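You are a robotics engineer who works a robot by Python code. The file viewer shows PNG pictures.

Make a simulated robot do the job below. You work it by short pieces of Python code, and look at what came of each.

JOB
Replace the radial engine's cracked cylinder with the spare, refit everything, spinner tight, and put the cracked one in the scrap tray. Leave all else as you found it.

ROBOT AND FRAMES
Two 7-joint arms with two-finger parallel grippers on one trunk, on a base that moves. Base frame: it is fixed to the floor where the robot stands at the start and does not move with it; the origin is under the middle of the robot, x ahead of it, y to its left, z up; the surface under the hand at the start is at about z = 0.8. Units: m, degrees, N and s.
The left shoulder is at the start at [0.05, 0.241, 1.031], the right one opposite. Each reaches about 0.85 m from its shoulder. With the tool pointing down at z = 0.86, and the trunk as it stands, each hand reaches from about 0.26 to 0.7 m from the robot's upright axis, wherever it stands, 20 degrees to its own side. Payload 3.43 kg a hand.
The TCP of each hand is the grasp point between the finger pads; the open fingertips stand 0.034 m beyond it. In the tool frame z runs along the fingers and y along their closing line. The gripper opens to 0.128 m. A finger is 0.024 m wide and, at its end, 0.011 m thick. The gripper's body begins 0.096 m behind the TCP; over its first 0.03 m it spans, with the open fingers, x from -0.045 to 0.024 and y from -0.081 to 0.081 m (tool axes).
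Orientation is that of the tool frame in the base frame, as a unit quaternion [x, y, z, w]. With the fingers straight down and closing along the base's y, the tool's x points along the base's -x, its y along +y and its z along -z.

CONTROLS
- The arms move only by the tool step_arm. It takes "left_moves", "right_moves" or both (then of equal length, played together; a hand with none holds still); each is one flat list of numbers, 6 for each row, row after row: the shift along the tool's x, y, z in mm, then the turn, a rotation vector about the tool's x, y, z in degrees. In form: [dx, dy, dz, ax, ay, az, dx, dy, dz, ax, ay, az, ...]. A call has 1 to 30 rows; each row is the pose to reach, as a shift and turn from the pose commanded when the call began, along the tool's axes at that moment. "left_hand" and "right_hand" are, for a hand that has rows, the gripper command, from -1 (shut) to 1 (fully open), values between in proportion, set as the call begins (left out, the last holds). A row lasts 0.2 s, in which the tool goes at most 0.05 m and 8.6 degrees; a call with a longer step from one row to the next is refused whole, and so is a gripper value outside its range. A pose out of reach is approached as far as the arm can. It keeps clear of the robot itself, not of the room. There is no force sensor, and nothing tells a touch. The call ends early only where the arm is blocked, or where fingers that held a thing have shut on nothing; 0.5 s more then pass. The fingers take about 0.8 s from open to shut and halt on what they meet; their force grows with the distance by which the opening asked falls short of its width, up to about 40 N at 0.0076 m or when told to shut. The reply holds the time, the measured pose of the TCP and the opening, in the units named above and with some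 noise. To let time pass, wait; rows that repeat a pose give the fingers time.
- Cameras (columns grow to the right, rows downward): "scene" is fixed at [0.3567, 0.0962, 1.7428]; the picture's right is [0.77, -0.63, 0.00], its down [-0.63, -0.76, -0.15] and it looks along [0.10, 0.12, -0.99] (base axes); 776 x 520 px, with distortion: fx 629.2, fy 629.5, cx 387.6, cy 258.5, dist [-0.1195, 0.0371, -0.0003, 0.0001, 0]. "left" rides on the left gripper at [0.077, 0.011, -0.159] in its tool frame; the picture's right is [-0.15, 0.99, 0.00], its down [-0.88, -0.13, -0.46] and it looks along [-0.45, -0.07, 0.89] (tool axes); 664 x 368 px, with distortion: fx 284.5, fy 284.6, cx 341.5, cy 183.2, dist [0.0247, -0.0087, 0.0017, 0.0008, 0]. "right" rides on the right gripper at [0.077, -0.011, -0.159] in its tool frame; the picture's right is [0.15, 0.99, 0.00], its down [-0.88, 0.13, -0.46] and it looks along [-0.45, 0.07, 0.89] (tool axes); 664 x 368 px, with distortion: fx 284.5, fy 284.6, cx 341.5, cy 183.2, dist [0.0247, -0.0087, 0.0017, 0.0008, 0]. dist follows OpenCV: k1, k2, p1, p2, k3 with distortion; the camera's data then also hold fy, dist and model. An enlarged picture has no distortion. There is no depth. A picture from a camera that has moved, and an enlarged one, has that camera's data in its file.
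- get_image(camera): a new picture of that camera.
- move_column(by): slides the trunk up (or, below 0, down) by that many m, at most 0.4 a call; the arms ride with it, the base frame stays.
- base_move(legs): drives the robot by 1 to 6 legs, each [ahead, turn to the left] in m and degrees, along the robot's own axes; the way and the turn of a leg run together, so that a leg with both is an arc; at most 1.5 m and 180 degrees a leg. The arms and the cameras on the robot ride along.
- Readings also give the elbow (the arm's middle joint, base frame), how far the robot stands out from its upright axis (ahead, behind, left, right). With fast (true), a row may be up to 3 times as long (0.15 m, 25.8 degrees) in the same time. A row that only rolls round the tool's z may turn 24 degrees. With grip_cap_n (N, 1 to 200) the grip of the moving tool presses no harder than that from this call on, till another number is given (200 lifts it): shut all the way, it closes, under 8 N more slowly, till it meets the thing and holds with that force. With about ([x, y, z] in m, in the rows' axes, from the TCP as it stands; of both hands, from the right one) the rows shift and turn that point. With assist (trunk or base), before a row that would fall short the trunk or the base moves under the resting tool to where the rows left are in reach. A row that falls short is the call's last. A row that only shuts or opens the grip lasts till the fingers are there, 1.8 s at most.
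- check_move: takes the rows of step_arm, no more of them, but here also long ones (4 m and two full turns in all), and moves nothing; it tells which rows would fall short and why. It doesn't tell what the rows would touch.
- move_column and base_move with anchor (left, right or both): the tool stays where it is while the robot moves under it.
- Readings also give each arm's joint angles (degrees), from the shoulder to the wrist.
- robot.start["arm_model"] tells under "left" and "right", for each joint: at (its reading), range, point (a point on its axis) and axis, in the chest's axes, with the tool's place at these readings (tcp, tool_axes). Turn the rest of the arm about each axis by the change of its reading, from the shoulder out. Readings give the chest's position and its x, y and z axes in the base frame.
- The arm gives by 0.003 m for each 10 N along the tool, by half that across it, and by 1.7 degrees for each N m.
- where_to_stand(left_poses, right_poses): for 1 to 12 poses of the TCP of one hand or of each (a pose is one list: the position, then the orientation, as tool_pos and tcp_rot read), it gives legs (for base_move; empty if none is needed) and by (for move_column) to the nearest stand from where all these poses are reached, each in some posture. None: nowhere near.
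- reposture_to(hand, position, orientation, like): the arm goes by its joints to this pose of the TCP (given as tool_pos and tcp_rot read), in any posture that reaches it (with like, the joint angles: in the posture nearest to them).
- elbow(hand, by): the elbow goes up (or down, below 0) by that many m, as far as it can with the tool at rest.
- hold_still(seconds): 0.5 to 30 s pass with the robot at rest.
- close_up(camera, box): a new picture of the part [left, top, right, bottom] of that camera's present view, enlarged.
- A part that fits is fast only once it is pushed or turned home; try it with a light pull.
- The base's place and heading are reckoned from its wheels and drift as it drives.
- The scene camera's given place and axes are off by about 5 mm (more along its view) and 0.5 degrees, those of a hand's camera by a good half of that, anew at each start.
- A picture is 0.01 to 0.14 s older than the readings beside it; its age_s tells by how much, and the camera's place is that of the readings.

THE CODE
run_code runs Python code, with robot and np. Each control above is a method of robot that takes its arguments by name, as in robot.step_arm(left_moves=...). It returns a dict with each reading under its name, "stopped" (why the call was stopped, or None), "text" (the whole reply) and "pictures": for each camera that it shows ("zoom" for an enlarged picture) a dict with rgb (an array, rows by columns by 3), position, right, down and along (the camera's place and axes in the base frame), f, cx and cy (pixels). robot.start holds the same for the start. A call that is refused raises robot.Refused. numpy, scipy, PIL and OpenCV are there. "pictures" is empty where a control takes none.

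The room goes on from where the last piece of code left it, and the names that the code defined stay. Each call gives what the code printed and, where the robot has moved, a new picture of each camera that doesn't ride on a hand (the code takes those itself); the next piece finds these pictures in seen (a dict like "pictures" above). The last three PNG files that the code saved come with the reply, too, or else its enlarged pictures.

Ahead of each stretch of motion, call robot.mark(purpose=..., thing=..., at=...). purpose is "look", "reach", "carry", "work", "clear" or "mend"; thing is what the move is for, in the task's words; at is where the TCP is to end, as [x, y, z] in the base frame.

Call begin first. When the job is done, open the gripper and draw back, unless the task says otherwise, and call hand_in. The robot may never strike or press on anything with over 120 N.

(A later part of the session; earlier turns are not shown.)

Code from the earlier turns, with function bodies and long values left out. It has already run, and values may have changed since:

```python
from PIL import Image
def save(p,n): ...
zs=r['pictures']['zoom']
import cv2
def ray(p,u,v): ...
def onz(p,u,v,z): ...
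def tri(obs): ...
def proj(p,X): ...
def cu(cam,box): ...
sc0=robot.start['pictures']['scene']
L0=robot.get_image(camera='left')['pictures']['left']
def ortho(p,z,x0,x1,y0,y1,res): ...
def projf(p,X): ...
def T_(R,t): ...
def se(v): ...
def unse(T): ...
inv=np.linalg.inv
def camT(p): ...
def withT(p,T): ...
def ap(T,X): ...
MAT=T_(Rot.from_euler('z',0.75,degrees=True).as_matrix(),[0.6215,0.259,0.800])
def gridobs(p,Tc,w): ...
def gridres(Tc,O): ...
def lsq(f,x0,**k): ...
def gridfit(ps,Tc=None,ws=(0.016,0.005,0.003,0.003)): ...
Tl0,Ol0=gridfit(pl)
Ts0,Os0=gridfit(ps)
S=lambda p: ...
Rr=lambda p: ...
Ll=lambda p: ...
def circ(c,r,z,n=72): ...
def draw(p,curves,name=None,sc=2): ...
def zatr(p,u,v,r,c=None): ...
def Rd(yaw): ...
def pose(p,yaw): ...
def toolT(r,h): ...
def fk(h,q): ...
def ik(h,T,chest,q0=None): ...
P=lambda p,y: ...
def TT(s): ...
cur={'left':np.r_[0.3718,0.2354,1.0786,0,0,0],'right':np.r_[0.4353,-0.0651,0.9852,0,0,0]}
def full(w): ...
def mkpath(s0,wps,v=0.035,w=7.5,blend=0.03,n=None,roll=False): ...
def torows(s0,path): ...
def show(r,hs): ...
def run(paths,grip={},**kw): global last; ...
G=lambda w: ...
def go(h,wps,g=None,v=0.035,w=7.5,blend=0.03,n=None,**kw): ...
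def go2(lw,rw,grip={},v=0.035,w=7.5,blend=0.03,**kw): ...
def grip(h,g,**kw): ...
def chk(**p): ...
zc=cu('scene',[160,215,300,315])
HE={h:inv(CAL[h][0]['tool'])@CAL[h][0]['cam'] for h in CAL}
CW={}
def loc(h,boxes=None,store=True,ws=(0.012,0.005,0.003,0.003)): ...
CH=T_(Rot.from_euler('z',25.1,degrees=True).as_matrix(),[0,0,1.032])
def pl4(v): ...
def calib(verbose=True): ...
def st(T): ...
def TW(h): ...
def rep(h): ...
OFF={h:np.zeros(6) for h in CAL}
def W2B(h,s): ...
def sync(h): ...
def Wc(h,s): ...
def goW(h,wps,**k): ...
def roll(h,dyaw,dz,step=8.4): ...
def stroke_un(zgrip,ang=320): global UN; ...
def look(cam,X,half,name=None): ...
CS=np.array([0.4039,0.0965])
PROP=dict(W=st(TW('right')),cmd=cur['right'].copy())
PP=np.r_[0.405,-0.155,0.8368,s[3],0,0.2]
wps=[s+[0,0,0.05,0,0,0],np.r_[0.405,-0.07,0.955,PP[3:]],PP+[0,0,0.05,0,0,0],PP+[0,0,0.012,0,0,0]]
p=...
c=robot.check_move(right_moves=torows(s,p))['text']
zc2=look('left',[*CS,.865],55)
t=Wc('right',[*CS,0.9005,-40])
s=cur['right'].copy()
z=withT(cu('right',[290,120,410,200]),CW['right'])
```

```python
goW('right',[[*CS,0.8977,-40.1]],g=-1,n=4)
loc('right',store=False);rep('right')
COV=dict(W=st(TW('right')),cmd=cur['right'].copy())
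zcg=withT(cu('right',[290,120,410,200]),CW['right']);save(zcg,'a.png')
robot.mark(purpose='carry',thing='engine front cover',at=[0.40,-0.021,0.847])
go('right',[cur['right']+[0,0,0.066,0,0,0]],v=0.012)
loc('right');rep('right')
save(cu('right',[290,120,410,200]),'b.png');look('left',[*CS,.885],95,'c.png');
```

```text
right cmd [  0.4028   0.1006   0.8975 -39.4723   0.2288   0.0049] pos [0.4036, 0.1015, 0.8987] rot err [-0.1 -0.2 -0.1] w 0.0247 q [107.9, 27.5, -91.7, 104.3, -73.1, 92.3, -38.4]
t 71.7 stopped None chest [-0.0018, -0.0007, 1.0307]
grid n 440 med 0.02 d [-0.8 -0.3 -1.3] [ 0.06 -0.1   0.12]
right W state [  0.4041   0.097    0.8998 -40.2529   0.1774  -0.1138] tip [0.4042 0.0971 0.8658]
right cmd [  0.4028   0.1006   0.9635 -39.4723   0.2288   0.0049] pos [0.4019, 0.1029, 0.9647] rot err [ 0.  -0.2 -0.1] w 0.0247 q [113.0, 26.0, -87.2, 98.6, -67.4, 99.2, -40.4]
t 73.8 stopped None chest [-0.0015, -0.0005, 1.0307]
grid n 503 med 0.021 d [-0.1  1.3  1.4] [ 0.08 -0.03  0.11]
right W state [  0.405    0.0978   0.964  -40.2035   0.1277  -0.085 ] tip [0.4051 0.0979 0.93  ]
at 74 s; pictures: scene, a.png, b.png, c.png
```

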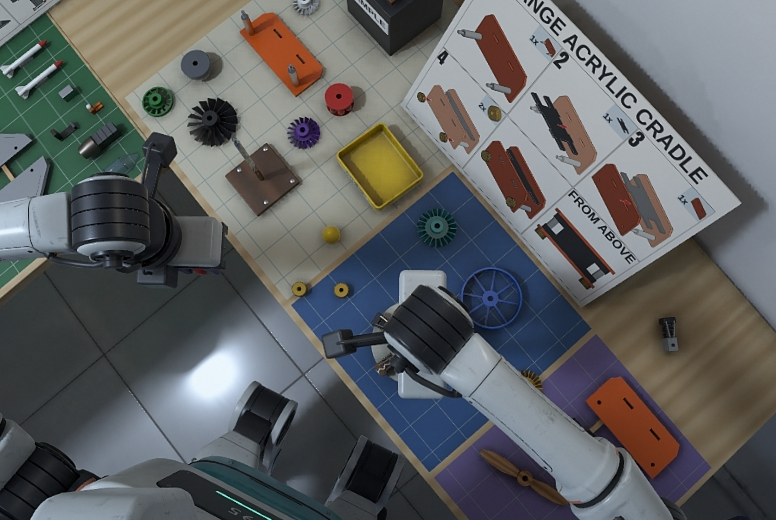

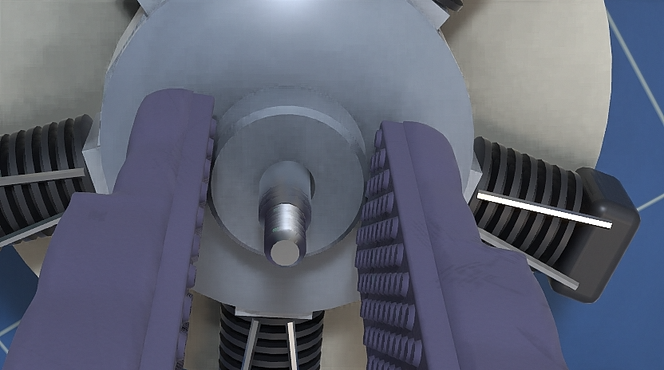

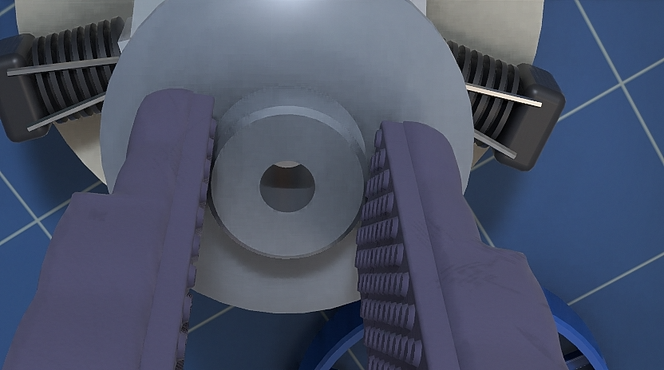

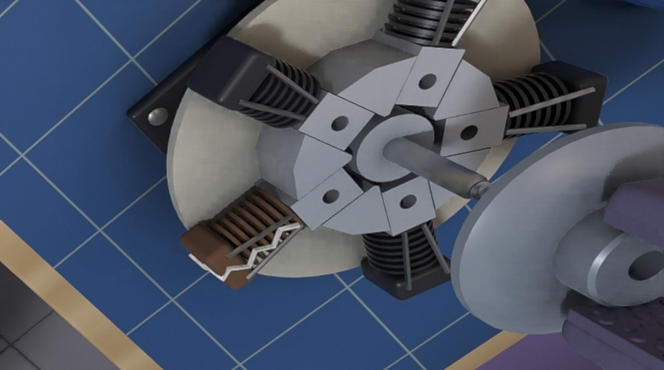

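```python
OFF['right']=np.r_[0.0003,-0.0005,0,-0.1,0.1,0.1]
t=Wc('right',[0.40,-0.024,0.8488,-40.2]);s=cur['right'].copy()
p=np.vstack([mkpath(s,[np.r_[t[:2],s[2],t[3:]],t+[0,0,0.012,0,0,0]],blend=0.045),mkpath(t+[0,0,0.012,0,0,0],[t],v=0.006)])
run({'right':p});loc('right');rep('right');COV['Wdown']=st(TW('right'));COV['cmddown']=cur['right'].copy()
save(cu('right',[290,120,410,200]),'a.png')
ze2=look('scene',[*CS,.85],42,'b.png');ze3=look('scene',[CS[0]-.03,CS[1],.85],40);zl3=look('left',[CS[0]-.02,CS[1],.85],55,'c.png')
```

```text
right cmd [  0.3998  -0.0204   0.8487 -39.6133   0.1      0.1   ] pos [0.3998, -0.019, 0.8509] rot err [-0.1 -0.2 -0.2] w 0.0247 q [103.4, 51.2, -93.6, 125.8, -79.3, 90.6, -40.9]
t 76.5 stopped None chest [-0.0003, 0.0004, 1.0321]
grid n 236 med 0.012 d [ 0.1 -0.6  1. ] [ 0.05 -0.02  0.16]
right W state [  0.4001  -0.0229   0.8498 -40.2432   0.1445  -0.1336] tip [ 0.4002 -0.0229  0.8158]
at 77 s; pictures: scene, a.png, b.png, c.png
```

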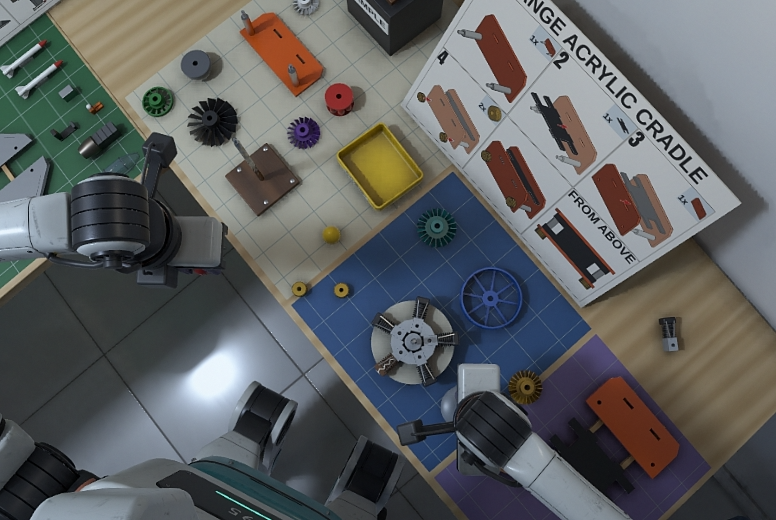

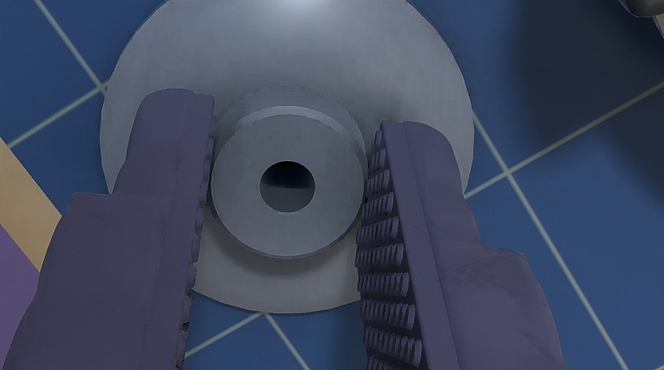

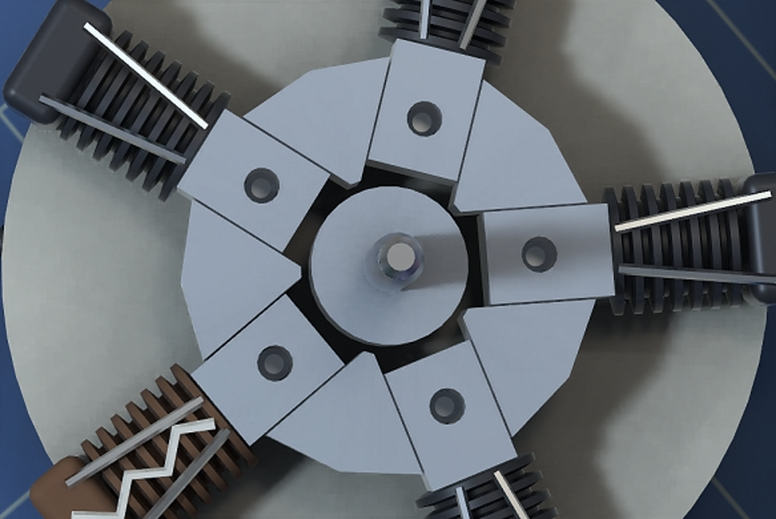

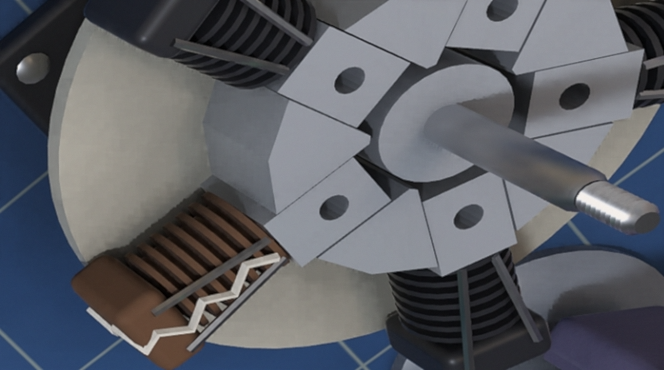

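```python
robot.mark(purpose='clear',thing='engine front cover',at=(cur['right'][:3]+[0,0,0.04]).tolist())
grip('right',G(0.042))
save(cu('right',[290,120,410,200]),'a.png')
print('hole',tri([(ze2,274,362),(zl3,334,207)]))
for a,b in [((287,295),(361,158)),((345,365),(391,199)),((251,445),(300,267)),((191,374),(267,228))]: print(tri([(ze2,*a),(zl3,*b)]),onz(ze2,*a,.851))
def oview(p,z,c,half,name,res=0.0001):
    im=ortho(p,z,c[0]-half,c[0]+half,c[1]-half,c[1]+half,res)
    n=im.shape[0]
    for x in np.arange(np.ceil((c[0]-half)*100)/100,c[0]+half,0.01):
        r=int(round((c[0]+half-x)/res));cv2.putText(im,'%.2f'%x,(0,r),0,0.4,(255,255,0))
        for y in np.arange(np.ceil((c[1]-half)*100)/100,c[1]+half,0.01):
            cc=int(round((c[1]+half-y)/res));cv2.drawMarker(im,(cc,r),(0,255,0),0,7,1);cv2.putText(im,'%.2f'%y,(cc,12),0,0.4,(255,255,0))
    if name: Image.fromarray(im).save(name)
    return im
oview(ze3,0.851,[0.365,0.095],0.04,'b.png');oview(S(zs),0.8195,[0.71,-0.14],0.04,'c.png');
```

```text
right cmd [  0.3998  -0.0204   0.8487 -39.6133   0.1      0.1   ] pos [0.3987, -0.0192, 0.8502] rot err [-0.1 -0.2 -0.2] w 0.0415 q [103.3, 51.2, -93.7, 125.9, -79.5, 90.5, -40.9]
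t 77.3 stopped None chest [-0.0002, 0.0005, 1.032]
hole (array([0.3806, 0.0961, 0.8534]), [0.1, 0.1])
(array([0.3888, 0.1026, 0.8544]), [0.2, 0.2]) [0.3887 0.1026 0.851 ]
(array([0.3888, 0.0889, 0.8531]), [0.0, 0.0]) [0.3888 0.0889 0.851 ]
(array([0.3698, 0.0886, 0.853 ]), [0.3, 0.3]) [0.3701 0.0887 0.851 ]
(array([0.3696, 0.1026, 0.8543]), [0.2, 0.2]) [0.3698 0.1027 0.851 ]
at 77 s; pictures: scene, a.png, b.png, c.png
```

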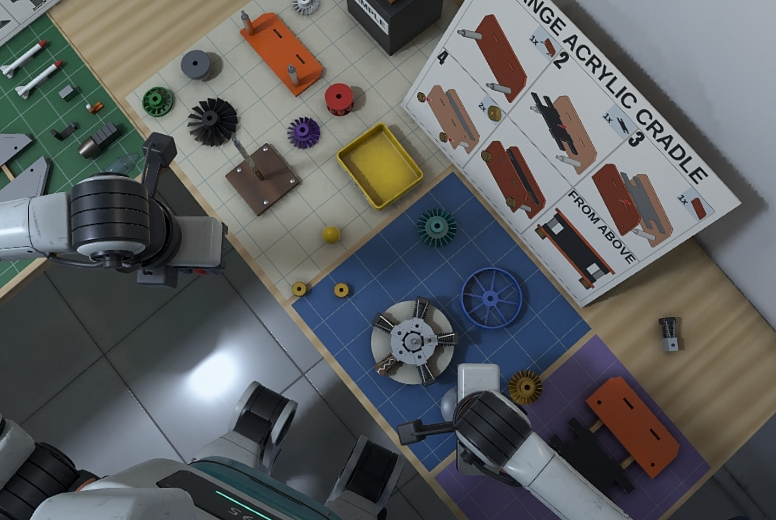

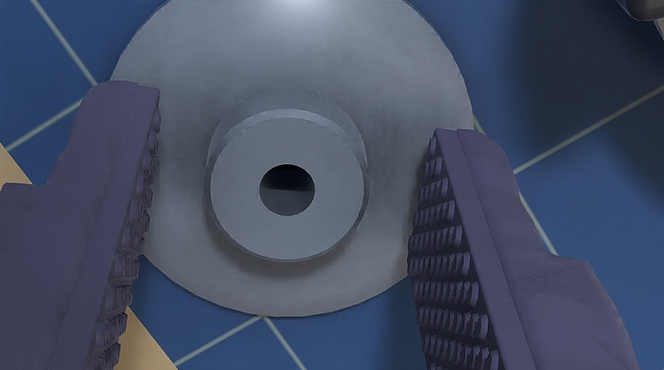

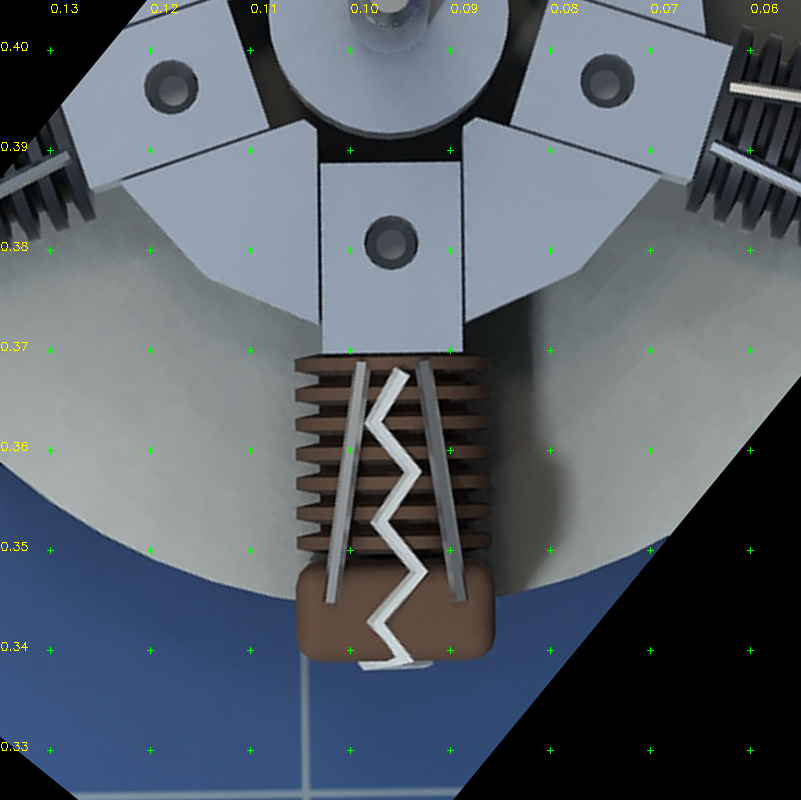

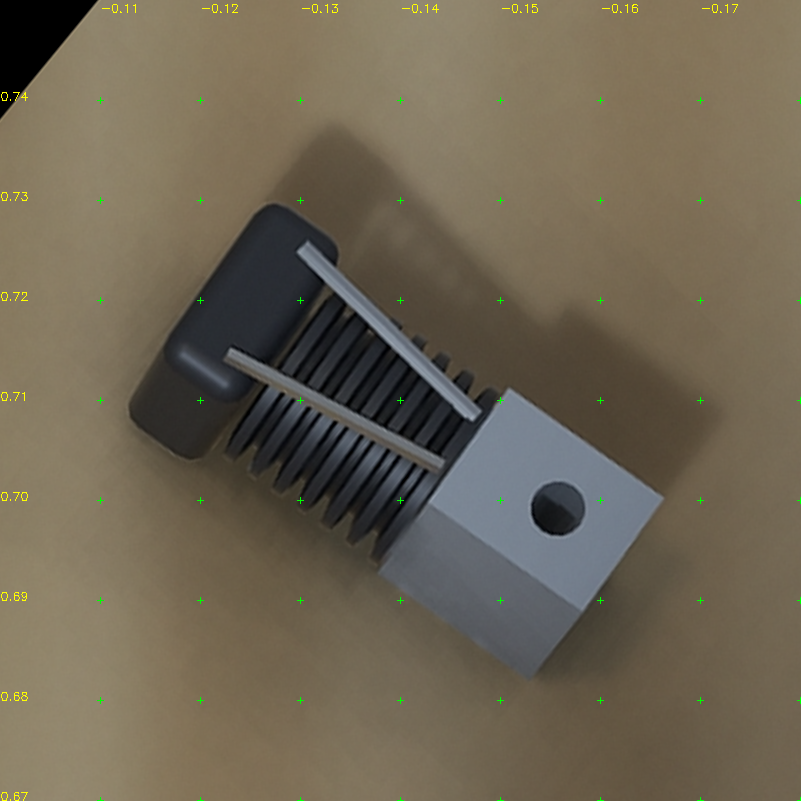

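```python
OFF['right']=np.r_[0.0007,-0.0003,-0.0004,-0.1,0.1,0.1]
CY=np.r_[0.3532,0.0959,0.869,0.55]
t=Wc('right',CY);s=cur['right'].copy()
robot.mark(purpose='reach',thing='cracked cylinder',at=t[:3].tolist())
go('right',[np.r_[s[:2],0.925,s[3:]],np.r_[t[:2],0.93,t[3:]],t],g=G(0.038),blend=0.035,v=0.03)
loc('right');rep('right');sync('right');loc('left',store=False)
zk=withT(cu('right',[290,125,410,205]),CW['right']);save(zk,'a.png');zkl=look('left',[.37,.096,.85],70,'b.png');oview(zk,0.852,[0.365,0.095],0.04,'c.png');
```

```text
right cmd [0.352  0.0991 0.8685 1.1367 0.1    0.1   ] pos [0.3517, 0.1006, 0.869] rot err [-0.   0.  -0.4] w 0.0376 q [101.9, 25.5, -88.5, 113.2, -77.5, 91.8, -68.2]
t 79.9 stopped None chest [-0.0002, 0.0004, 1.0321]
grid n 297 med 0.011 d [ 0.7 -0.   0.3] [-0.01 -0.14  0.09]
right W state [0.3537 0.0974 0.8689 0.6565 0.0314 0.0885] tip [0.3537 0.0974 0.8349]
off right [ 0.17 -1.76 -0.29] [-0.21  0.07  0.01]
grid n 372 med 0.018 d [ 0.3 -0.1 -0.1] [-0.09  0.03 -0.22]
at 80 s; pictures: scene, a.png, b.png, c.png
```

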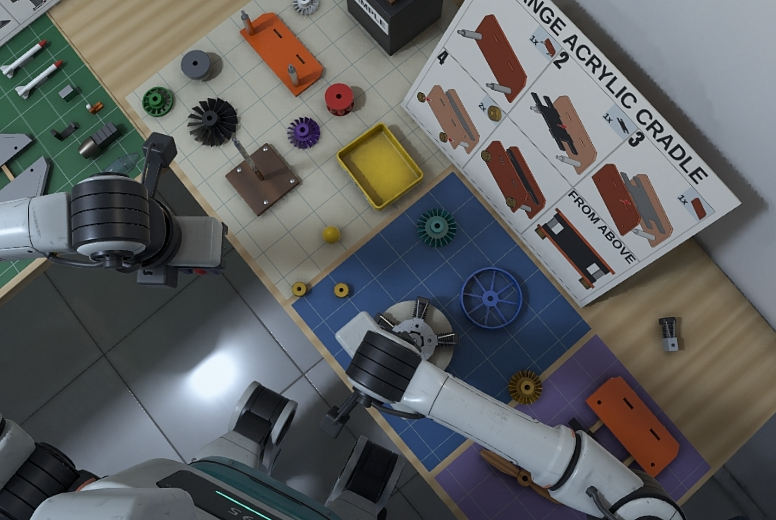

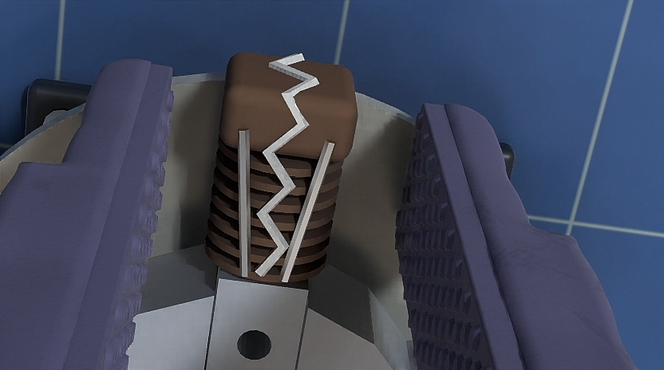

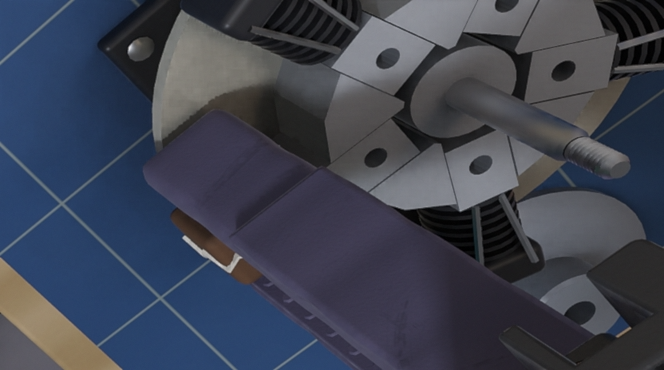

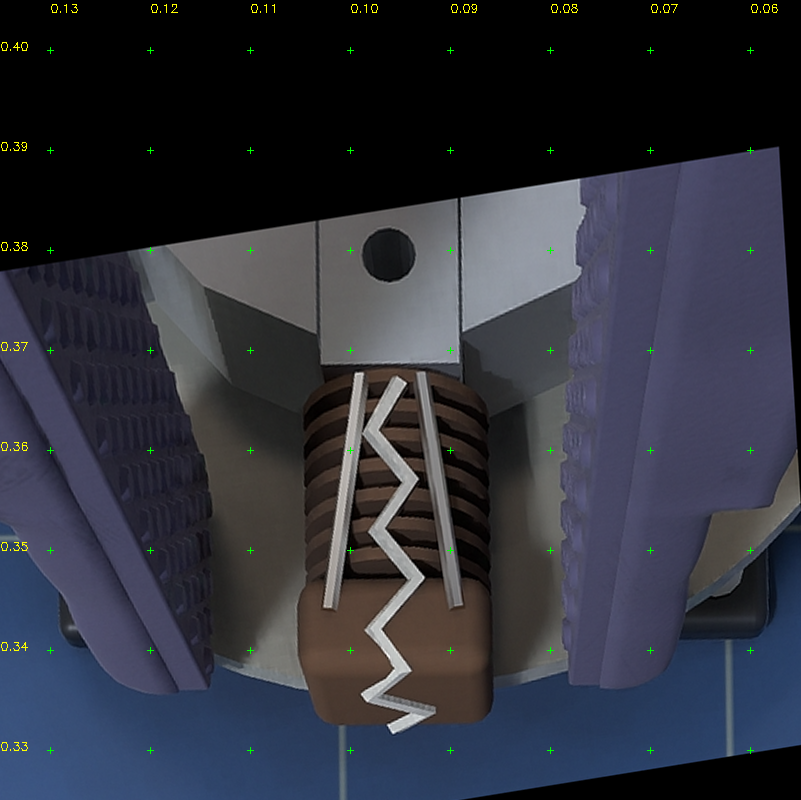

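```python
CY=np.r_[0.3535,0.0957,0.869,0.85]
goW('right',[CY],g=-1,n=3)
loc('right',store=False);rep('right')
CYL=dict(W=st(TW('right')),cmd=cur['right'].copy())
zkg=withT(cu('right',[280,135,410,222]),CW['right']);save(zkg,'a.png')
robot.mark(purpose='carry',thing='cracked cylinder',at=[0.53,0.32,0.842])
go('right',[cur['right']+[0,0,0.045,0,0,0]],v=0.01)
loc('right');rep('right')
zku=withT(cu('right',[280,135,410,222]),CW['right']);save(zku,'b.png');loc('left',store=False);zslot_l=look('left',[.375,.096,.85],60,'c.png')
for u,v in [(480,360),(573,288),(664,402),(566,479)]:
    pass
ztray=look('scene',[0.535,0.335,0.81],70)
```

```text
right cmd [0.3518 0.0974 0.8686 1.3302 0.0697 0.0111] pos [0.3508, 0.0998, 0.8692] rot err [-0.2  0.1 -0.2] w 0.019 q [101.9, 25.8, -88.4, 113.7, -77.5, 91.7, -68.1]
t 80.6 stopped None chest [-0.0002, 0.0006, 1.0321]
grid n 305 med 0.012 d [-0.2 -0.1  0.4] [-0.01 -0.08  0.04]
right W state [0.3529 0.0958 0.8689 0.7281 0.1792 0.094 ] tip [0.3529 0.0959 0.8349]
right cmd [0.3518 0.0974 0.9136 1.3302 0.0697 0.0111] pos [0.3512, 0.0976, 0.9136] rot err [-0.   0.1 -0.2] w 0.019 q [106.5, 25.5, -85.3, 111.2, -71.8, 95.4, -69.1]
t 82.4 stopped None chest [-0.0002, 0.0005, 1.0322]
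grid n 342 med 0.015 d [ 0.7 -0.4  0.5] [-0.04 -0.11  0.1 ]
right W state [0.3531 0.0945 0.9131 0.6635 0.0679 0.0707] tip [0.353  0.0945 0.8791]
grid n 381 med 0.017 d [ 0.3 -0.1 -0.1] [-0.09  0.03 -0.22]
at 82 s; pictures: scene, a.png, b.png, c.png
```

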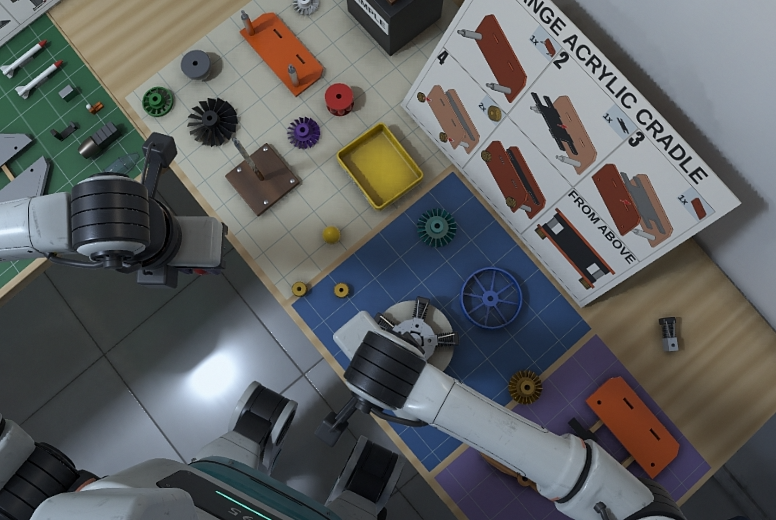

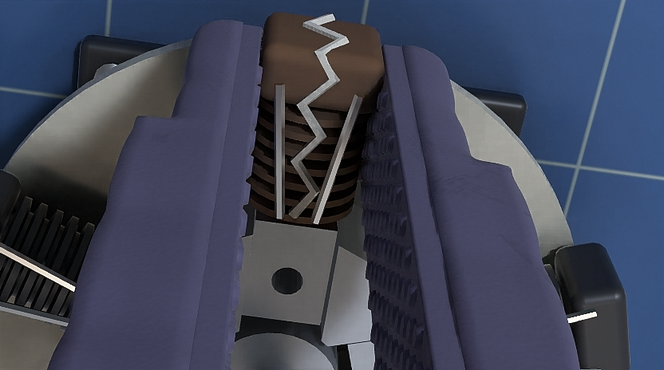

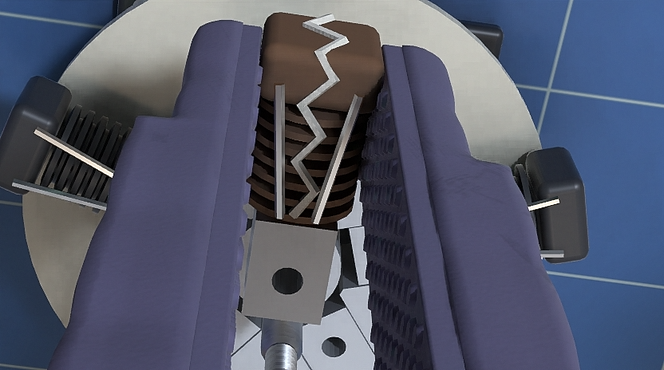

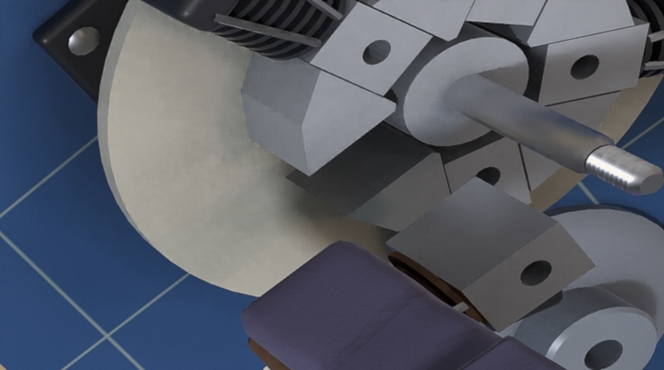

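```python
for a,b in [((378,209),(384,165)),((424,175),(383,215)),((381,125),(453,212))]: print(tri([(S(sc0),*a),(Ll(L0),*b)]))
oview(ztray,0.83,[0.535,0.335],0.08,'a.png',0.0002)
th=10;d=np.radians(53.4);tilt=np.array([np.sin(d),-np.cos(d)])*th
s0=np.r_[0,0,0,-36.6,tilt];R=TT(s0)[:3,:3];print(R[:,2])
ctr=np.array([0.538,0.320,0.8065])   # middle of the cylinder's underside
TR=np.r_[ctr-R@[-0.011,0,0.039],-36.6,tilt];OFF['right']=np.zeros(6);tr=Wc('right',TR);print(tr)
s=cur['right'].copy()
wps=[np.r_[s[:2],0.962,s[3:]],[0.46,0.17,0.962,-5,tilt[0]*.4,tilt[1]*.4],tr+[0,0,0.085,0,0,0],tr+[0,0,0.012,0,0,0]]
ptray=np.vstack([mkpath(s,wps,blend=[0.02,0.05,0.03]),mkpath(wps[-1],[tr],v=0.006)])
print(len(ptray),robot.check_move(right_moves=torows(s,ptray))['text']);print(ik('right',TT(tr),CH))
zt2=look('left',[0.535,0.335,0.81],70,'b.png')
```

```text
(array([0.4935, 0.2862, 0.8009]), [0.4, 0.4])
(array([0.5767, 0.2763, 0.8248]), [1.5, 1.5])
(array([0.5726, 0.3802, 0.8451]), [5.3, 5.3])
[ 0.1035  0.1394 -0.9848]
[  0.5205   0.3267   0.8448 -35.9133   8.0991  -5.8656]
18 right hand would fall short: row 11, 12, 13, 14 (row 11: the arm would meet the robot's body; short by 0.004 m and 1.0 degrees; another posture of the arm reaches the last pose; with assist the robot looks for a place from which the rows are in reach)
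(array([ 95., -17., -90.,  26., -89.,  84., -76.]), 0.0, array([0.36, 0.02, 1.06]))
at 82 s; pictures: scene, a.png, b.png
```

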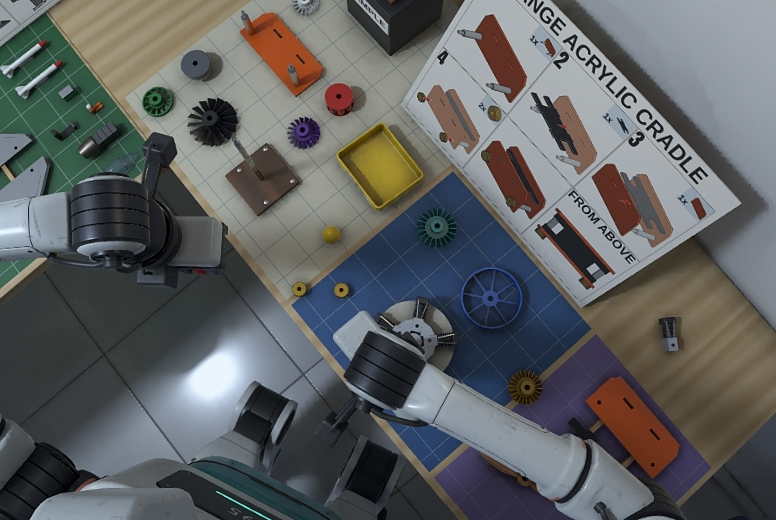

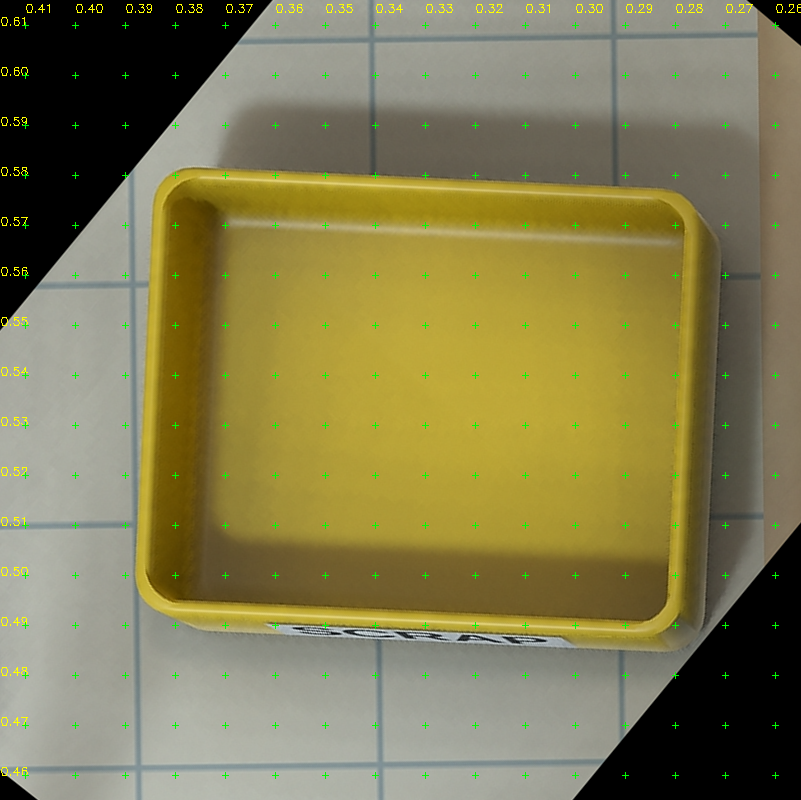

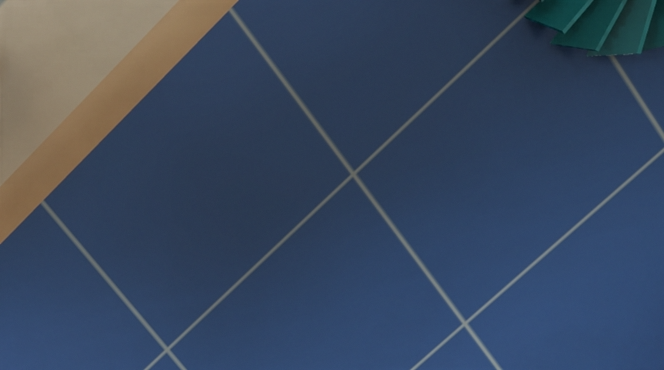

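```python
for th in (11,13,15):
    tilt=np.array([np.sin(d),-np.cos(d)])*th;R=TT(np.r_[0,0,0,-36.6,tilt])[:3,:3]
    ctr=np.array([0.540,0.319,0.808]);TR=np.r_[ctr-R@[-0.011,0,0.039],-36.6,tilt];tr=Wc('right',TR);ax=np.r_[-R[:,2],0,0,0]
    s=cur['right'].copy()
    wps=[np.r_[s[:2],0.962,s[3:]],[0.46,0.17,0.955,-5,tilt[0]*.6,tilt[1]*.6],tr+0.07*ax,tr+0.012*ax]
    ptray=np.vstack([mkpath(s,wps,blend=[0.02,0.05,0.028]),mkpath(wps[-1],[tr],v=0.006)])
    c=robot.check_move(right_moves=torows(s,ptray))['text'];print(th,len(ptray),c)
    if c.startswith('every'): break
print(ptray.round(3))
```

```text
11 17 every row is in reach
[[  0.352   0.097   0.927   1.33    0.07    0.011]
 [  0.354   0.099   0.953   1.217   0.163  -0.059]
 [  0.379   0.116   0.96   -0.26    1.383  -0.98 ]
 [  0.407   0.134   0.958  -1.873   2.716  -1.986]
 [  0.433   0.153   0.956  -3.776   4.029  -2.974]
 [  0.456   0.177   0.952  -7.319   5.203  -3.844]
 [  0.473   0.205   0.945 -12.589   6.16   -4.534]
 [  0.484   0.235   0.937 -18.961   6.929  -5.072]
 [  0.496   0.265   0.929 -25.41    7.682  -5.597]
 [  0.507   0.295   0.92  -31.815   8.43   -6.118]
 [  0.516   0.316   0.897 -35.718   8.886  -6.436]
 [  0.519   0.321   0.871 -35.913   8.909  -6.452]
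 [  0.521   0.323   0.858 -35.913   8.909  -6.452]
 [  0.521   0.324   0.856 -35.913   8.909  -6.452]
 [  0.521   0.324   0.852 -35.913   8.909  -6.452]
 [  0.522   0.325   0.848 -35.913   8.909  -6.452]
 [  0.522   0.325   0.846 -35.913   8.909  -6.452]]
at 82 s; pictures: scene
```

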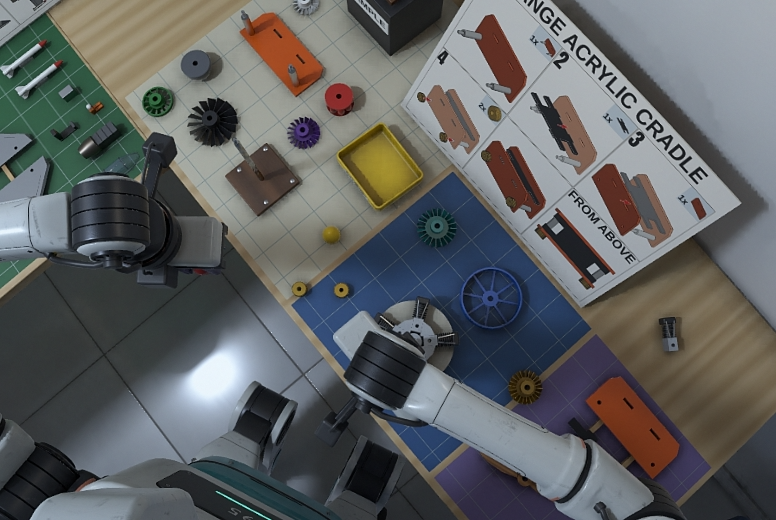

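```python
robot.mark(purpose='carry',thing='cracked cylinder',at=tr[:3].tolist())
run({'right':ptray});loc('right');rep('right')
save(cu('right',[230,80,470,240]),'a.png')
loc('left',store=False);zslot_l=look('left',[.375,.096,.85],45,'b.png');zslot_s=look('scene',[.38,.096,.85],35,'c.png')
```

```text
right cmd [  0.5221   0.3252   0.8462 -35.9133   8.909   -6.4522] pos [0.521, 0.3259, 0.847] rot err [-0.  -0.1 -0.4] w 0.019 q [96.0, -14.7, -93.0, 29.8, -86.3, 82.2, -74.7]
t 86.0 stopped None chest [-0.0001, 0.0005, 1.0323]
grid n 151 med 0.01 d [-0.3  0.4  0.5] [-0.03  0.03  0.07]
right W state [  0.5261   0.3199   0.8469 -36.2975   8.8148  -6.7401] tip [0.5301 0.3251 0.8136]
grid n 398 med 0.018 d [ 0.3 -0.1 -0.1] [-0.09  0.03 -0.22]
at 86 s; pictures: scene, a.png, b.png, c.png
```

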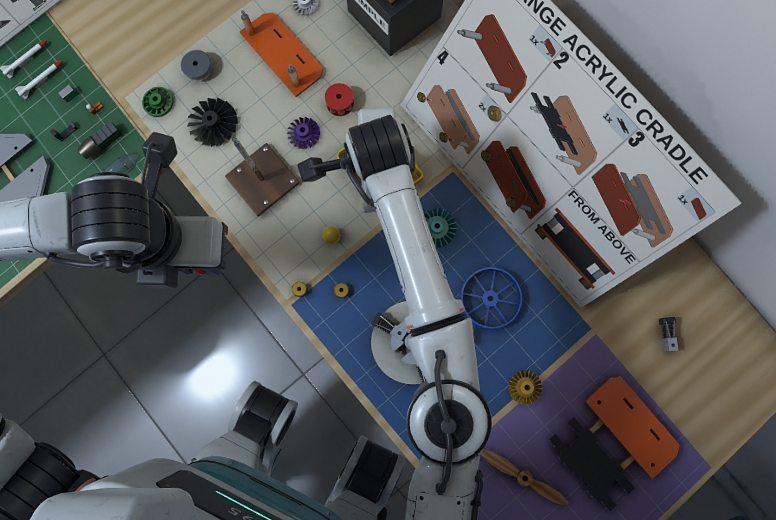

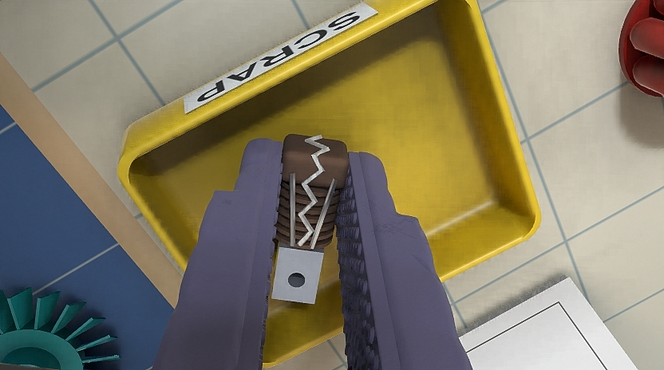

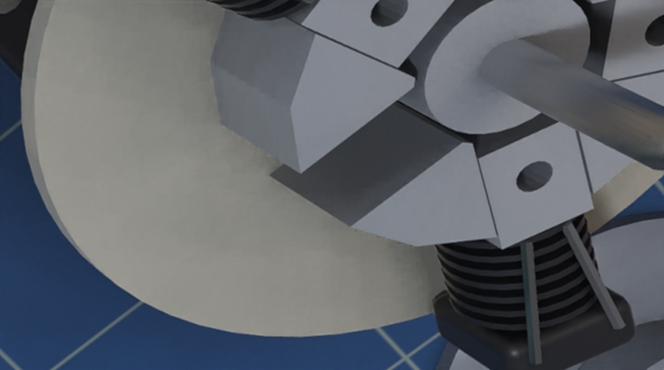

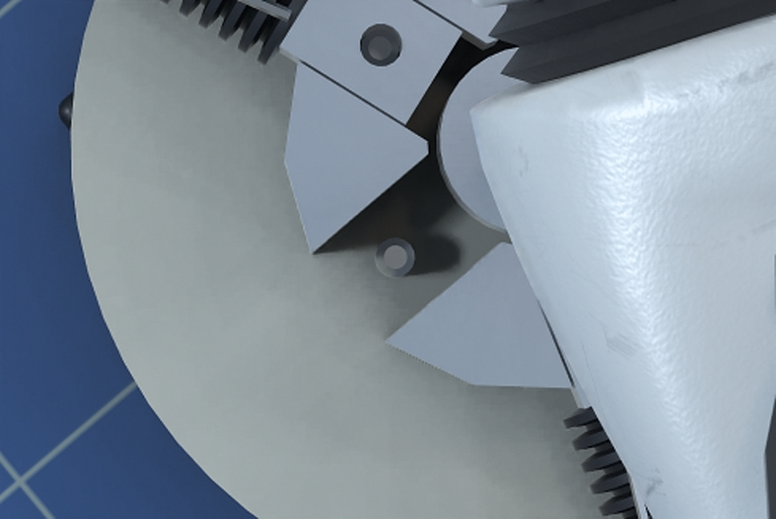

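```python
Tl=MAT@Tl0@inv(HE['left']);q=withT(zc,inv(Tl)@MAT@Ts0)
print('cam housing',[onz(q,211,290,z) for z in(-0.18,-0.19,-0.2)],onz(q,133,255,-0.185),onz(q,185,386,-0.185))
def cylT(hole,head_dir,ztop,lean=6):
    a=np.radians(head_dir);u=np.array([np.cos(a),np.sin(a),0]);tl=np.array([np.sin(a),-np.cos(a)])*lean
    s=np.r_[0,0,0,head_dir-180,tl];R=TT(s)[:3,:3]
    s[:3]=np.r_[hole,ztop-0.0148]+0.028*u-R[:,2]*0.034;return s
SPW=cylT([0.6993,-0.1556],54.7,0.8195);OFF['right']=np.zeros(6);sp=Wc('right',SPW);print(sp)
go('right',[cur['right']-0.0025*ax],n=1)
robot.mark(purpose='clear',thing='cracked cylinder',at=(tr+0.07*ax)[:3].tolist())
grip('right',G(0.031));save(cu('right',[230,80,470,240]),'a.png')
s=cur['right'].copy();axs=np.r_[-TT(sp)[:3,2],0,0,0]
wps=[tr+0.075*ax,[0.50,0.18,0.95,-50,5,-4],[0.58,-0.11,0.95,-105,5,-3.5],sp+0.095*axs,sp+0.045*axs]
p=mkpath(s,wps,blend=[0.025,0.06,0.08,0.03],v=0.042)
c=robot.check_move(right_moves=torows(s,p))['text'];print(len(p),c)
if c.startswith('every'):
    robot.mark(purpose='reach',thing='spare cylinder',at=sp[:3].tolist())
    run({'right':p})
    pR=robot.get_image(camera='right')['pictures']['right'];save(pR,'b.png');zs2=cu('right',[290,95,410,175]);save(zs2,'c.png')
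```

```text
cam housing [array([ 0.0855,  0.0122, -0.18  ]), array([ 0.0839,  0.0091, -0.19  ]), array([ 0.0824,  0.006 , -0.2   ])] [ 0.0906  0.0225 -0.185 ] [ 0.0964  0.0015 -0.185 ]
[   0.7143   -0.1278    0.8384 -124.6133    4.938    -3.4082]
right cmd [  0.5224   0.3255   0.8437 -35.9133   8.909   -6.4522] pos [0.5222, 0.3262, 0.8437] rot err [-0.  -0.1 -0.4] w 0.019 q [95.7, -14.6, -93.1, 29.9, -86.4, 82.0, -74.6]
t 86.5 stopped None chest [-0.0002, 0.0005, 1.0323]
right cmd [  0.5224   0.3255   0.8437 -35.9133   8.909   -6.4522] pos [0.5224, 0.3261, 0.8436] rot err [-0.  -0.1 -0.4] w 0.0311 q [95.7, -14.6, -93.1, 30.0, -86.4, 82.0, -74.6]
t 87.3 stopped None chest [-0.0002, 0.0005, 1.0323]
18 every row is in reach
right cmd [   0.7116   -0.1317    0.8831 -124.6133    4.938    -3.4082] pos [0.7131, -0.1301, 0.8836] rot err [ 0.   0.1 -0.3] w 0.0311 q [101.4, 47.0, -94.1, 55.1, -83.7, 92.4, -22.2]
t 91.4 stopped None chest [-0.0002, 0.0005, 1.0324]
at 91 s; pictures: scene, a.png, b.png, c.png
```

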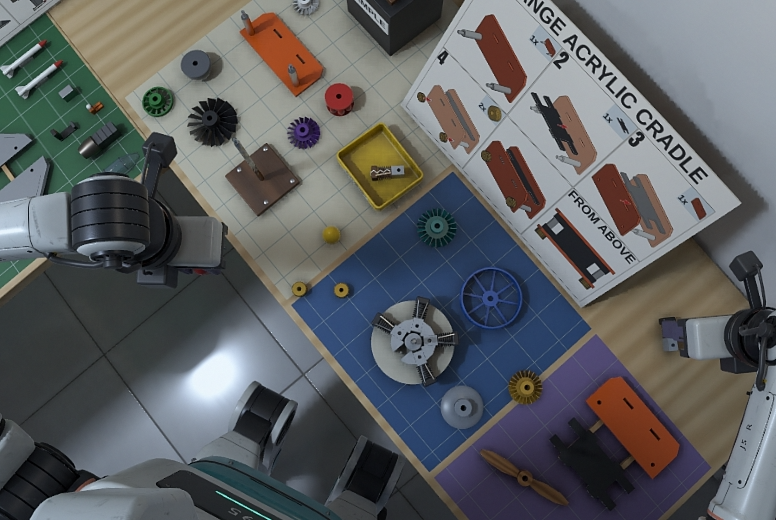

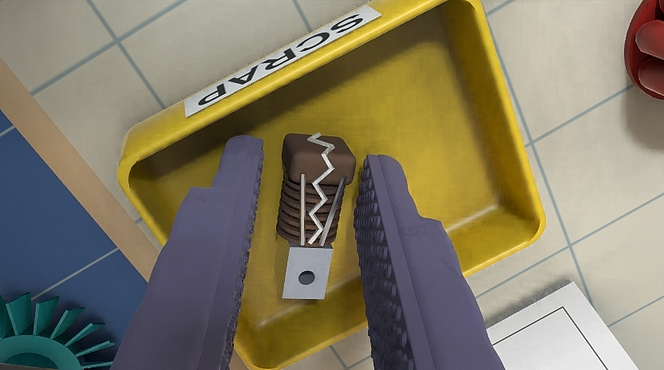

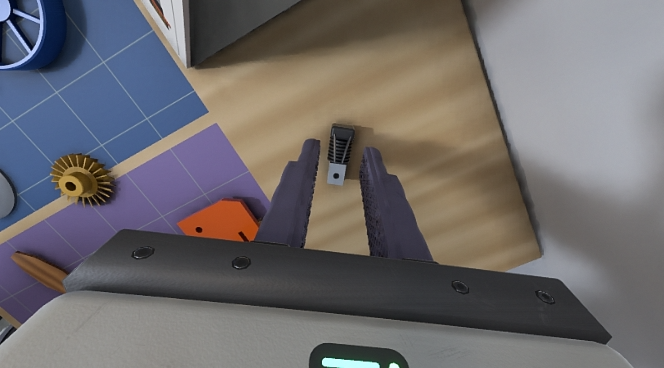

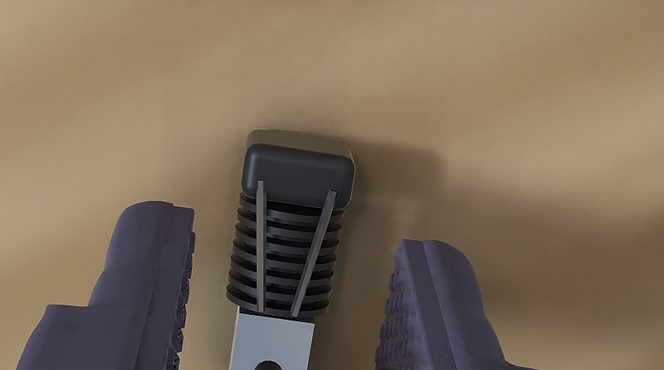

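```python
loc('right',boxes=[[0,0,220,122],[0,70,220,192],[0,0,332,184]]);rep('right')
zs2=withT(cu('right',[280,112,400,192]),CW['right']);oview(zs2,0.8195,[0.71,-0.14],0.04,'a.png')
q=withT(pR,CW['right']);print(onz(q,190,67,0.8),onz(q,302,0,0.8))
zslot_s=look('scene',[.38,.096,.85],35);oview(zslot_s,0.850,[0.38,0.096],0.02,'b.png',0.00005);
```

```text
grid n 226 med 0.036 d [-0.9  1.   0.4] [0.04 0.03 0.15]
right W state [   0.7111   -0.1384    0.8836 -125.1697    5.0042   -3.5951] tip [ 0.7132 -0.1355  0.8498]
[ 0.6333 -0.0249  0.8   ] [ 0.7374 -0.0244  0.8   ]
at 91 s; pictures: a.png, b.png
```

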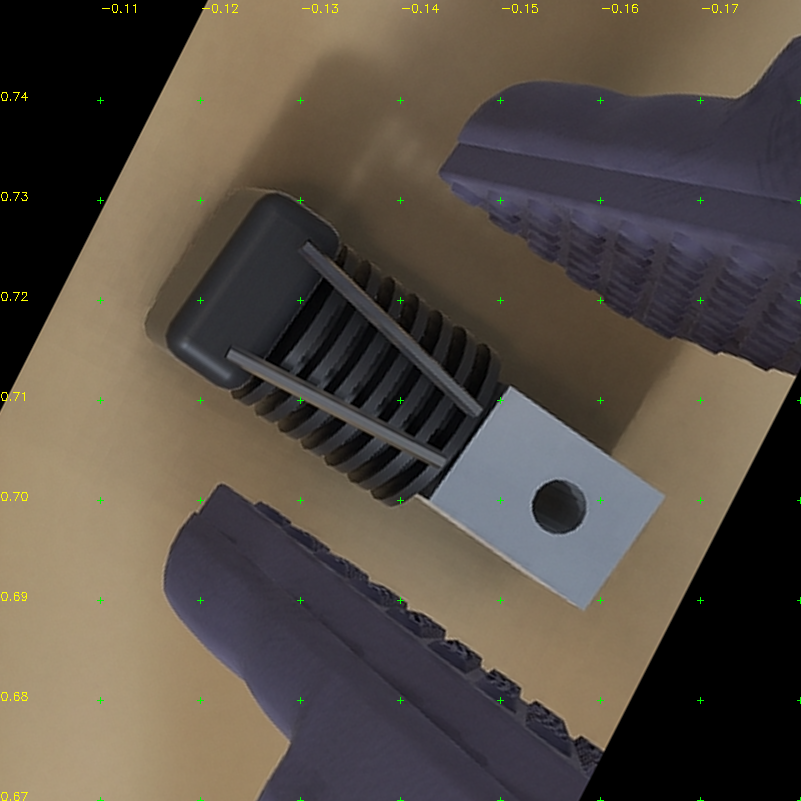

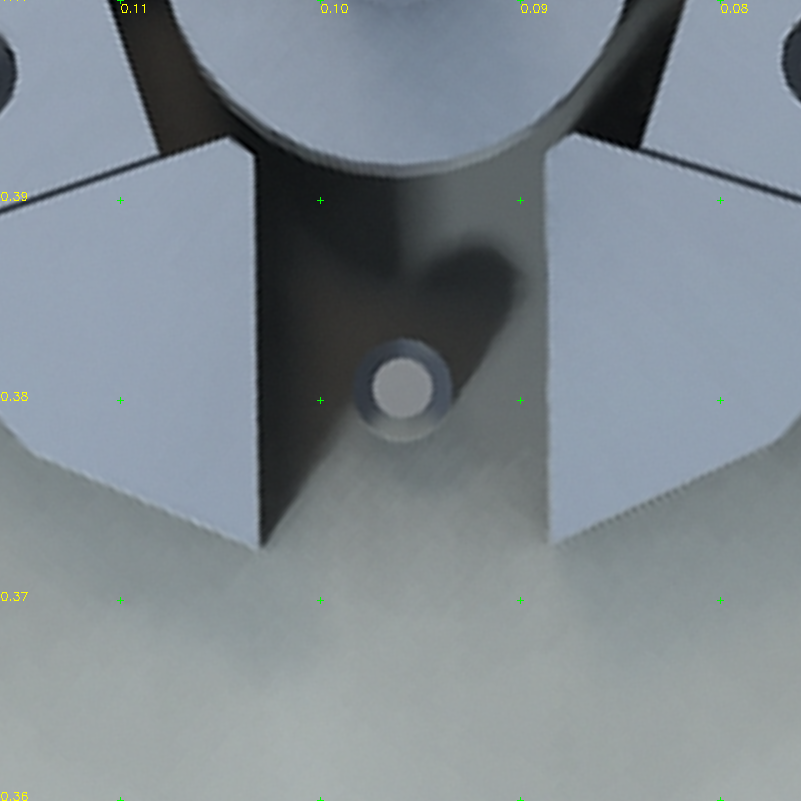

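```python
sync('right');OFF['right']*=0.7
SPW=cylT([0.6992,-0.1558],54.5,0.8195)
goW('right',[SPW],v=0.016)
loc('right',boxes=[[0,0,220,122],[0,70,220,192],[0,0,332,184]],store=False);rep('right');print(SPW)
grip('right',-1)
loc('right',boxes=[[0,0,220,122],[0,70,220,192],[0,0,332,184]],store=False);rep('right')
SPG=TW('right').copy()
zs3=withT(cu('right',[280,135,410,222]),CW['right']);save(zs3,'a.png');oview(zs3,0.8195,[0.705,-0.15],0.02,'b.png',0.00005);
```

```text
off right [-0.37 -1.07 -0.34] [-0.13 -0.11  0.13]
right cmd [   0.714    -0.1288    0.8382 -124.9045    4.8499   -3.3368] pos [0.715, -0.1271, 0.8387] rot err [-0.   0.1  0.1] w 0.0311 q [97.5, 47.5, -96.0, 56.4, -83.4, 86.8, -21.2]
t 92.9 stopped None chest [0.0008, 0.0001, 1.0339]
grid n 151 med 0.035 d [-0.8  1.1  0.5] [0.09 0.07 0.  ]
right W state [   0.7132   -0.1355    0.8387 -125.6829    4.8854   -3.5625] tip [ 0.7154 -0.1326  0.8049]
[   0.7134   -0.1359    0.8385 -125.5       4.8847   -3.4842]
right cmd [   0.714    -0.1288    0.8382 -124.9045    4.8499   -3.3368] pos [0.7149, -0.127, 0.8389] rot err [-0.   0.1  0.1] w 0.019 q [97.5, 47.5, -96.0, 56.4, -83.3, 86.8, -21.2]
t 93.6 stopped None chest [0.0007, 0.0001, 1.0338]
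grid n 151 med 0.035 d [-0.7  1.2 -0.1] [0.14 0.12 0.02]
right W state [   0.7135   -0.1353    0.8394 -125.6722    4.9044   -3.6333] tip [ 0.7156 -0.1324  0.8056]
at 94 s; pictures: scene, a.png, b.png
```

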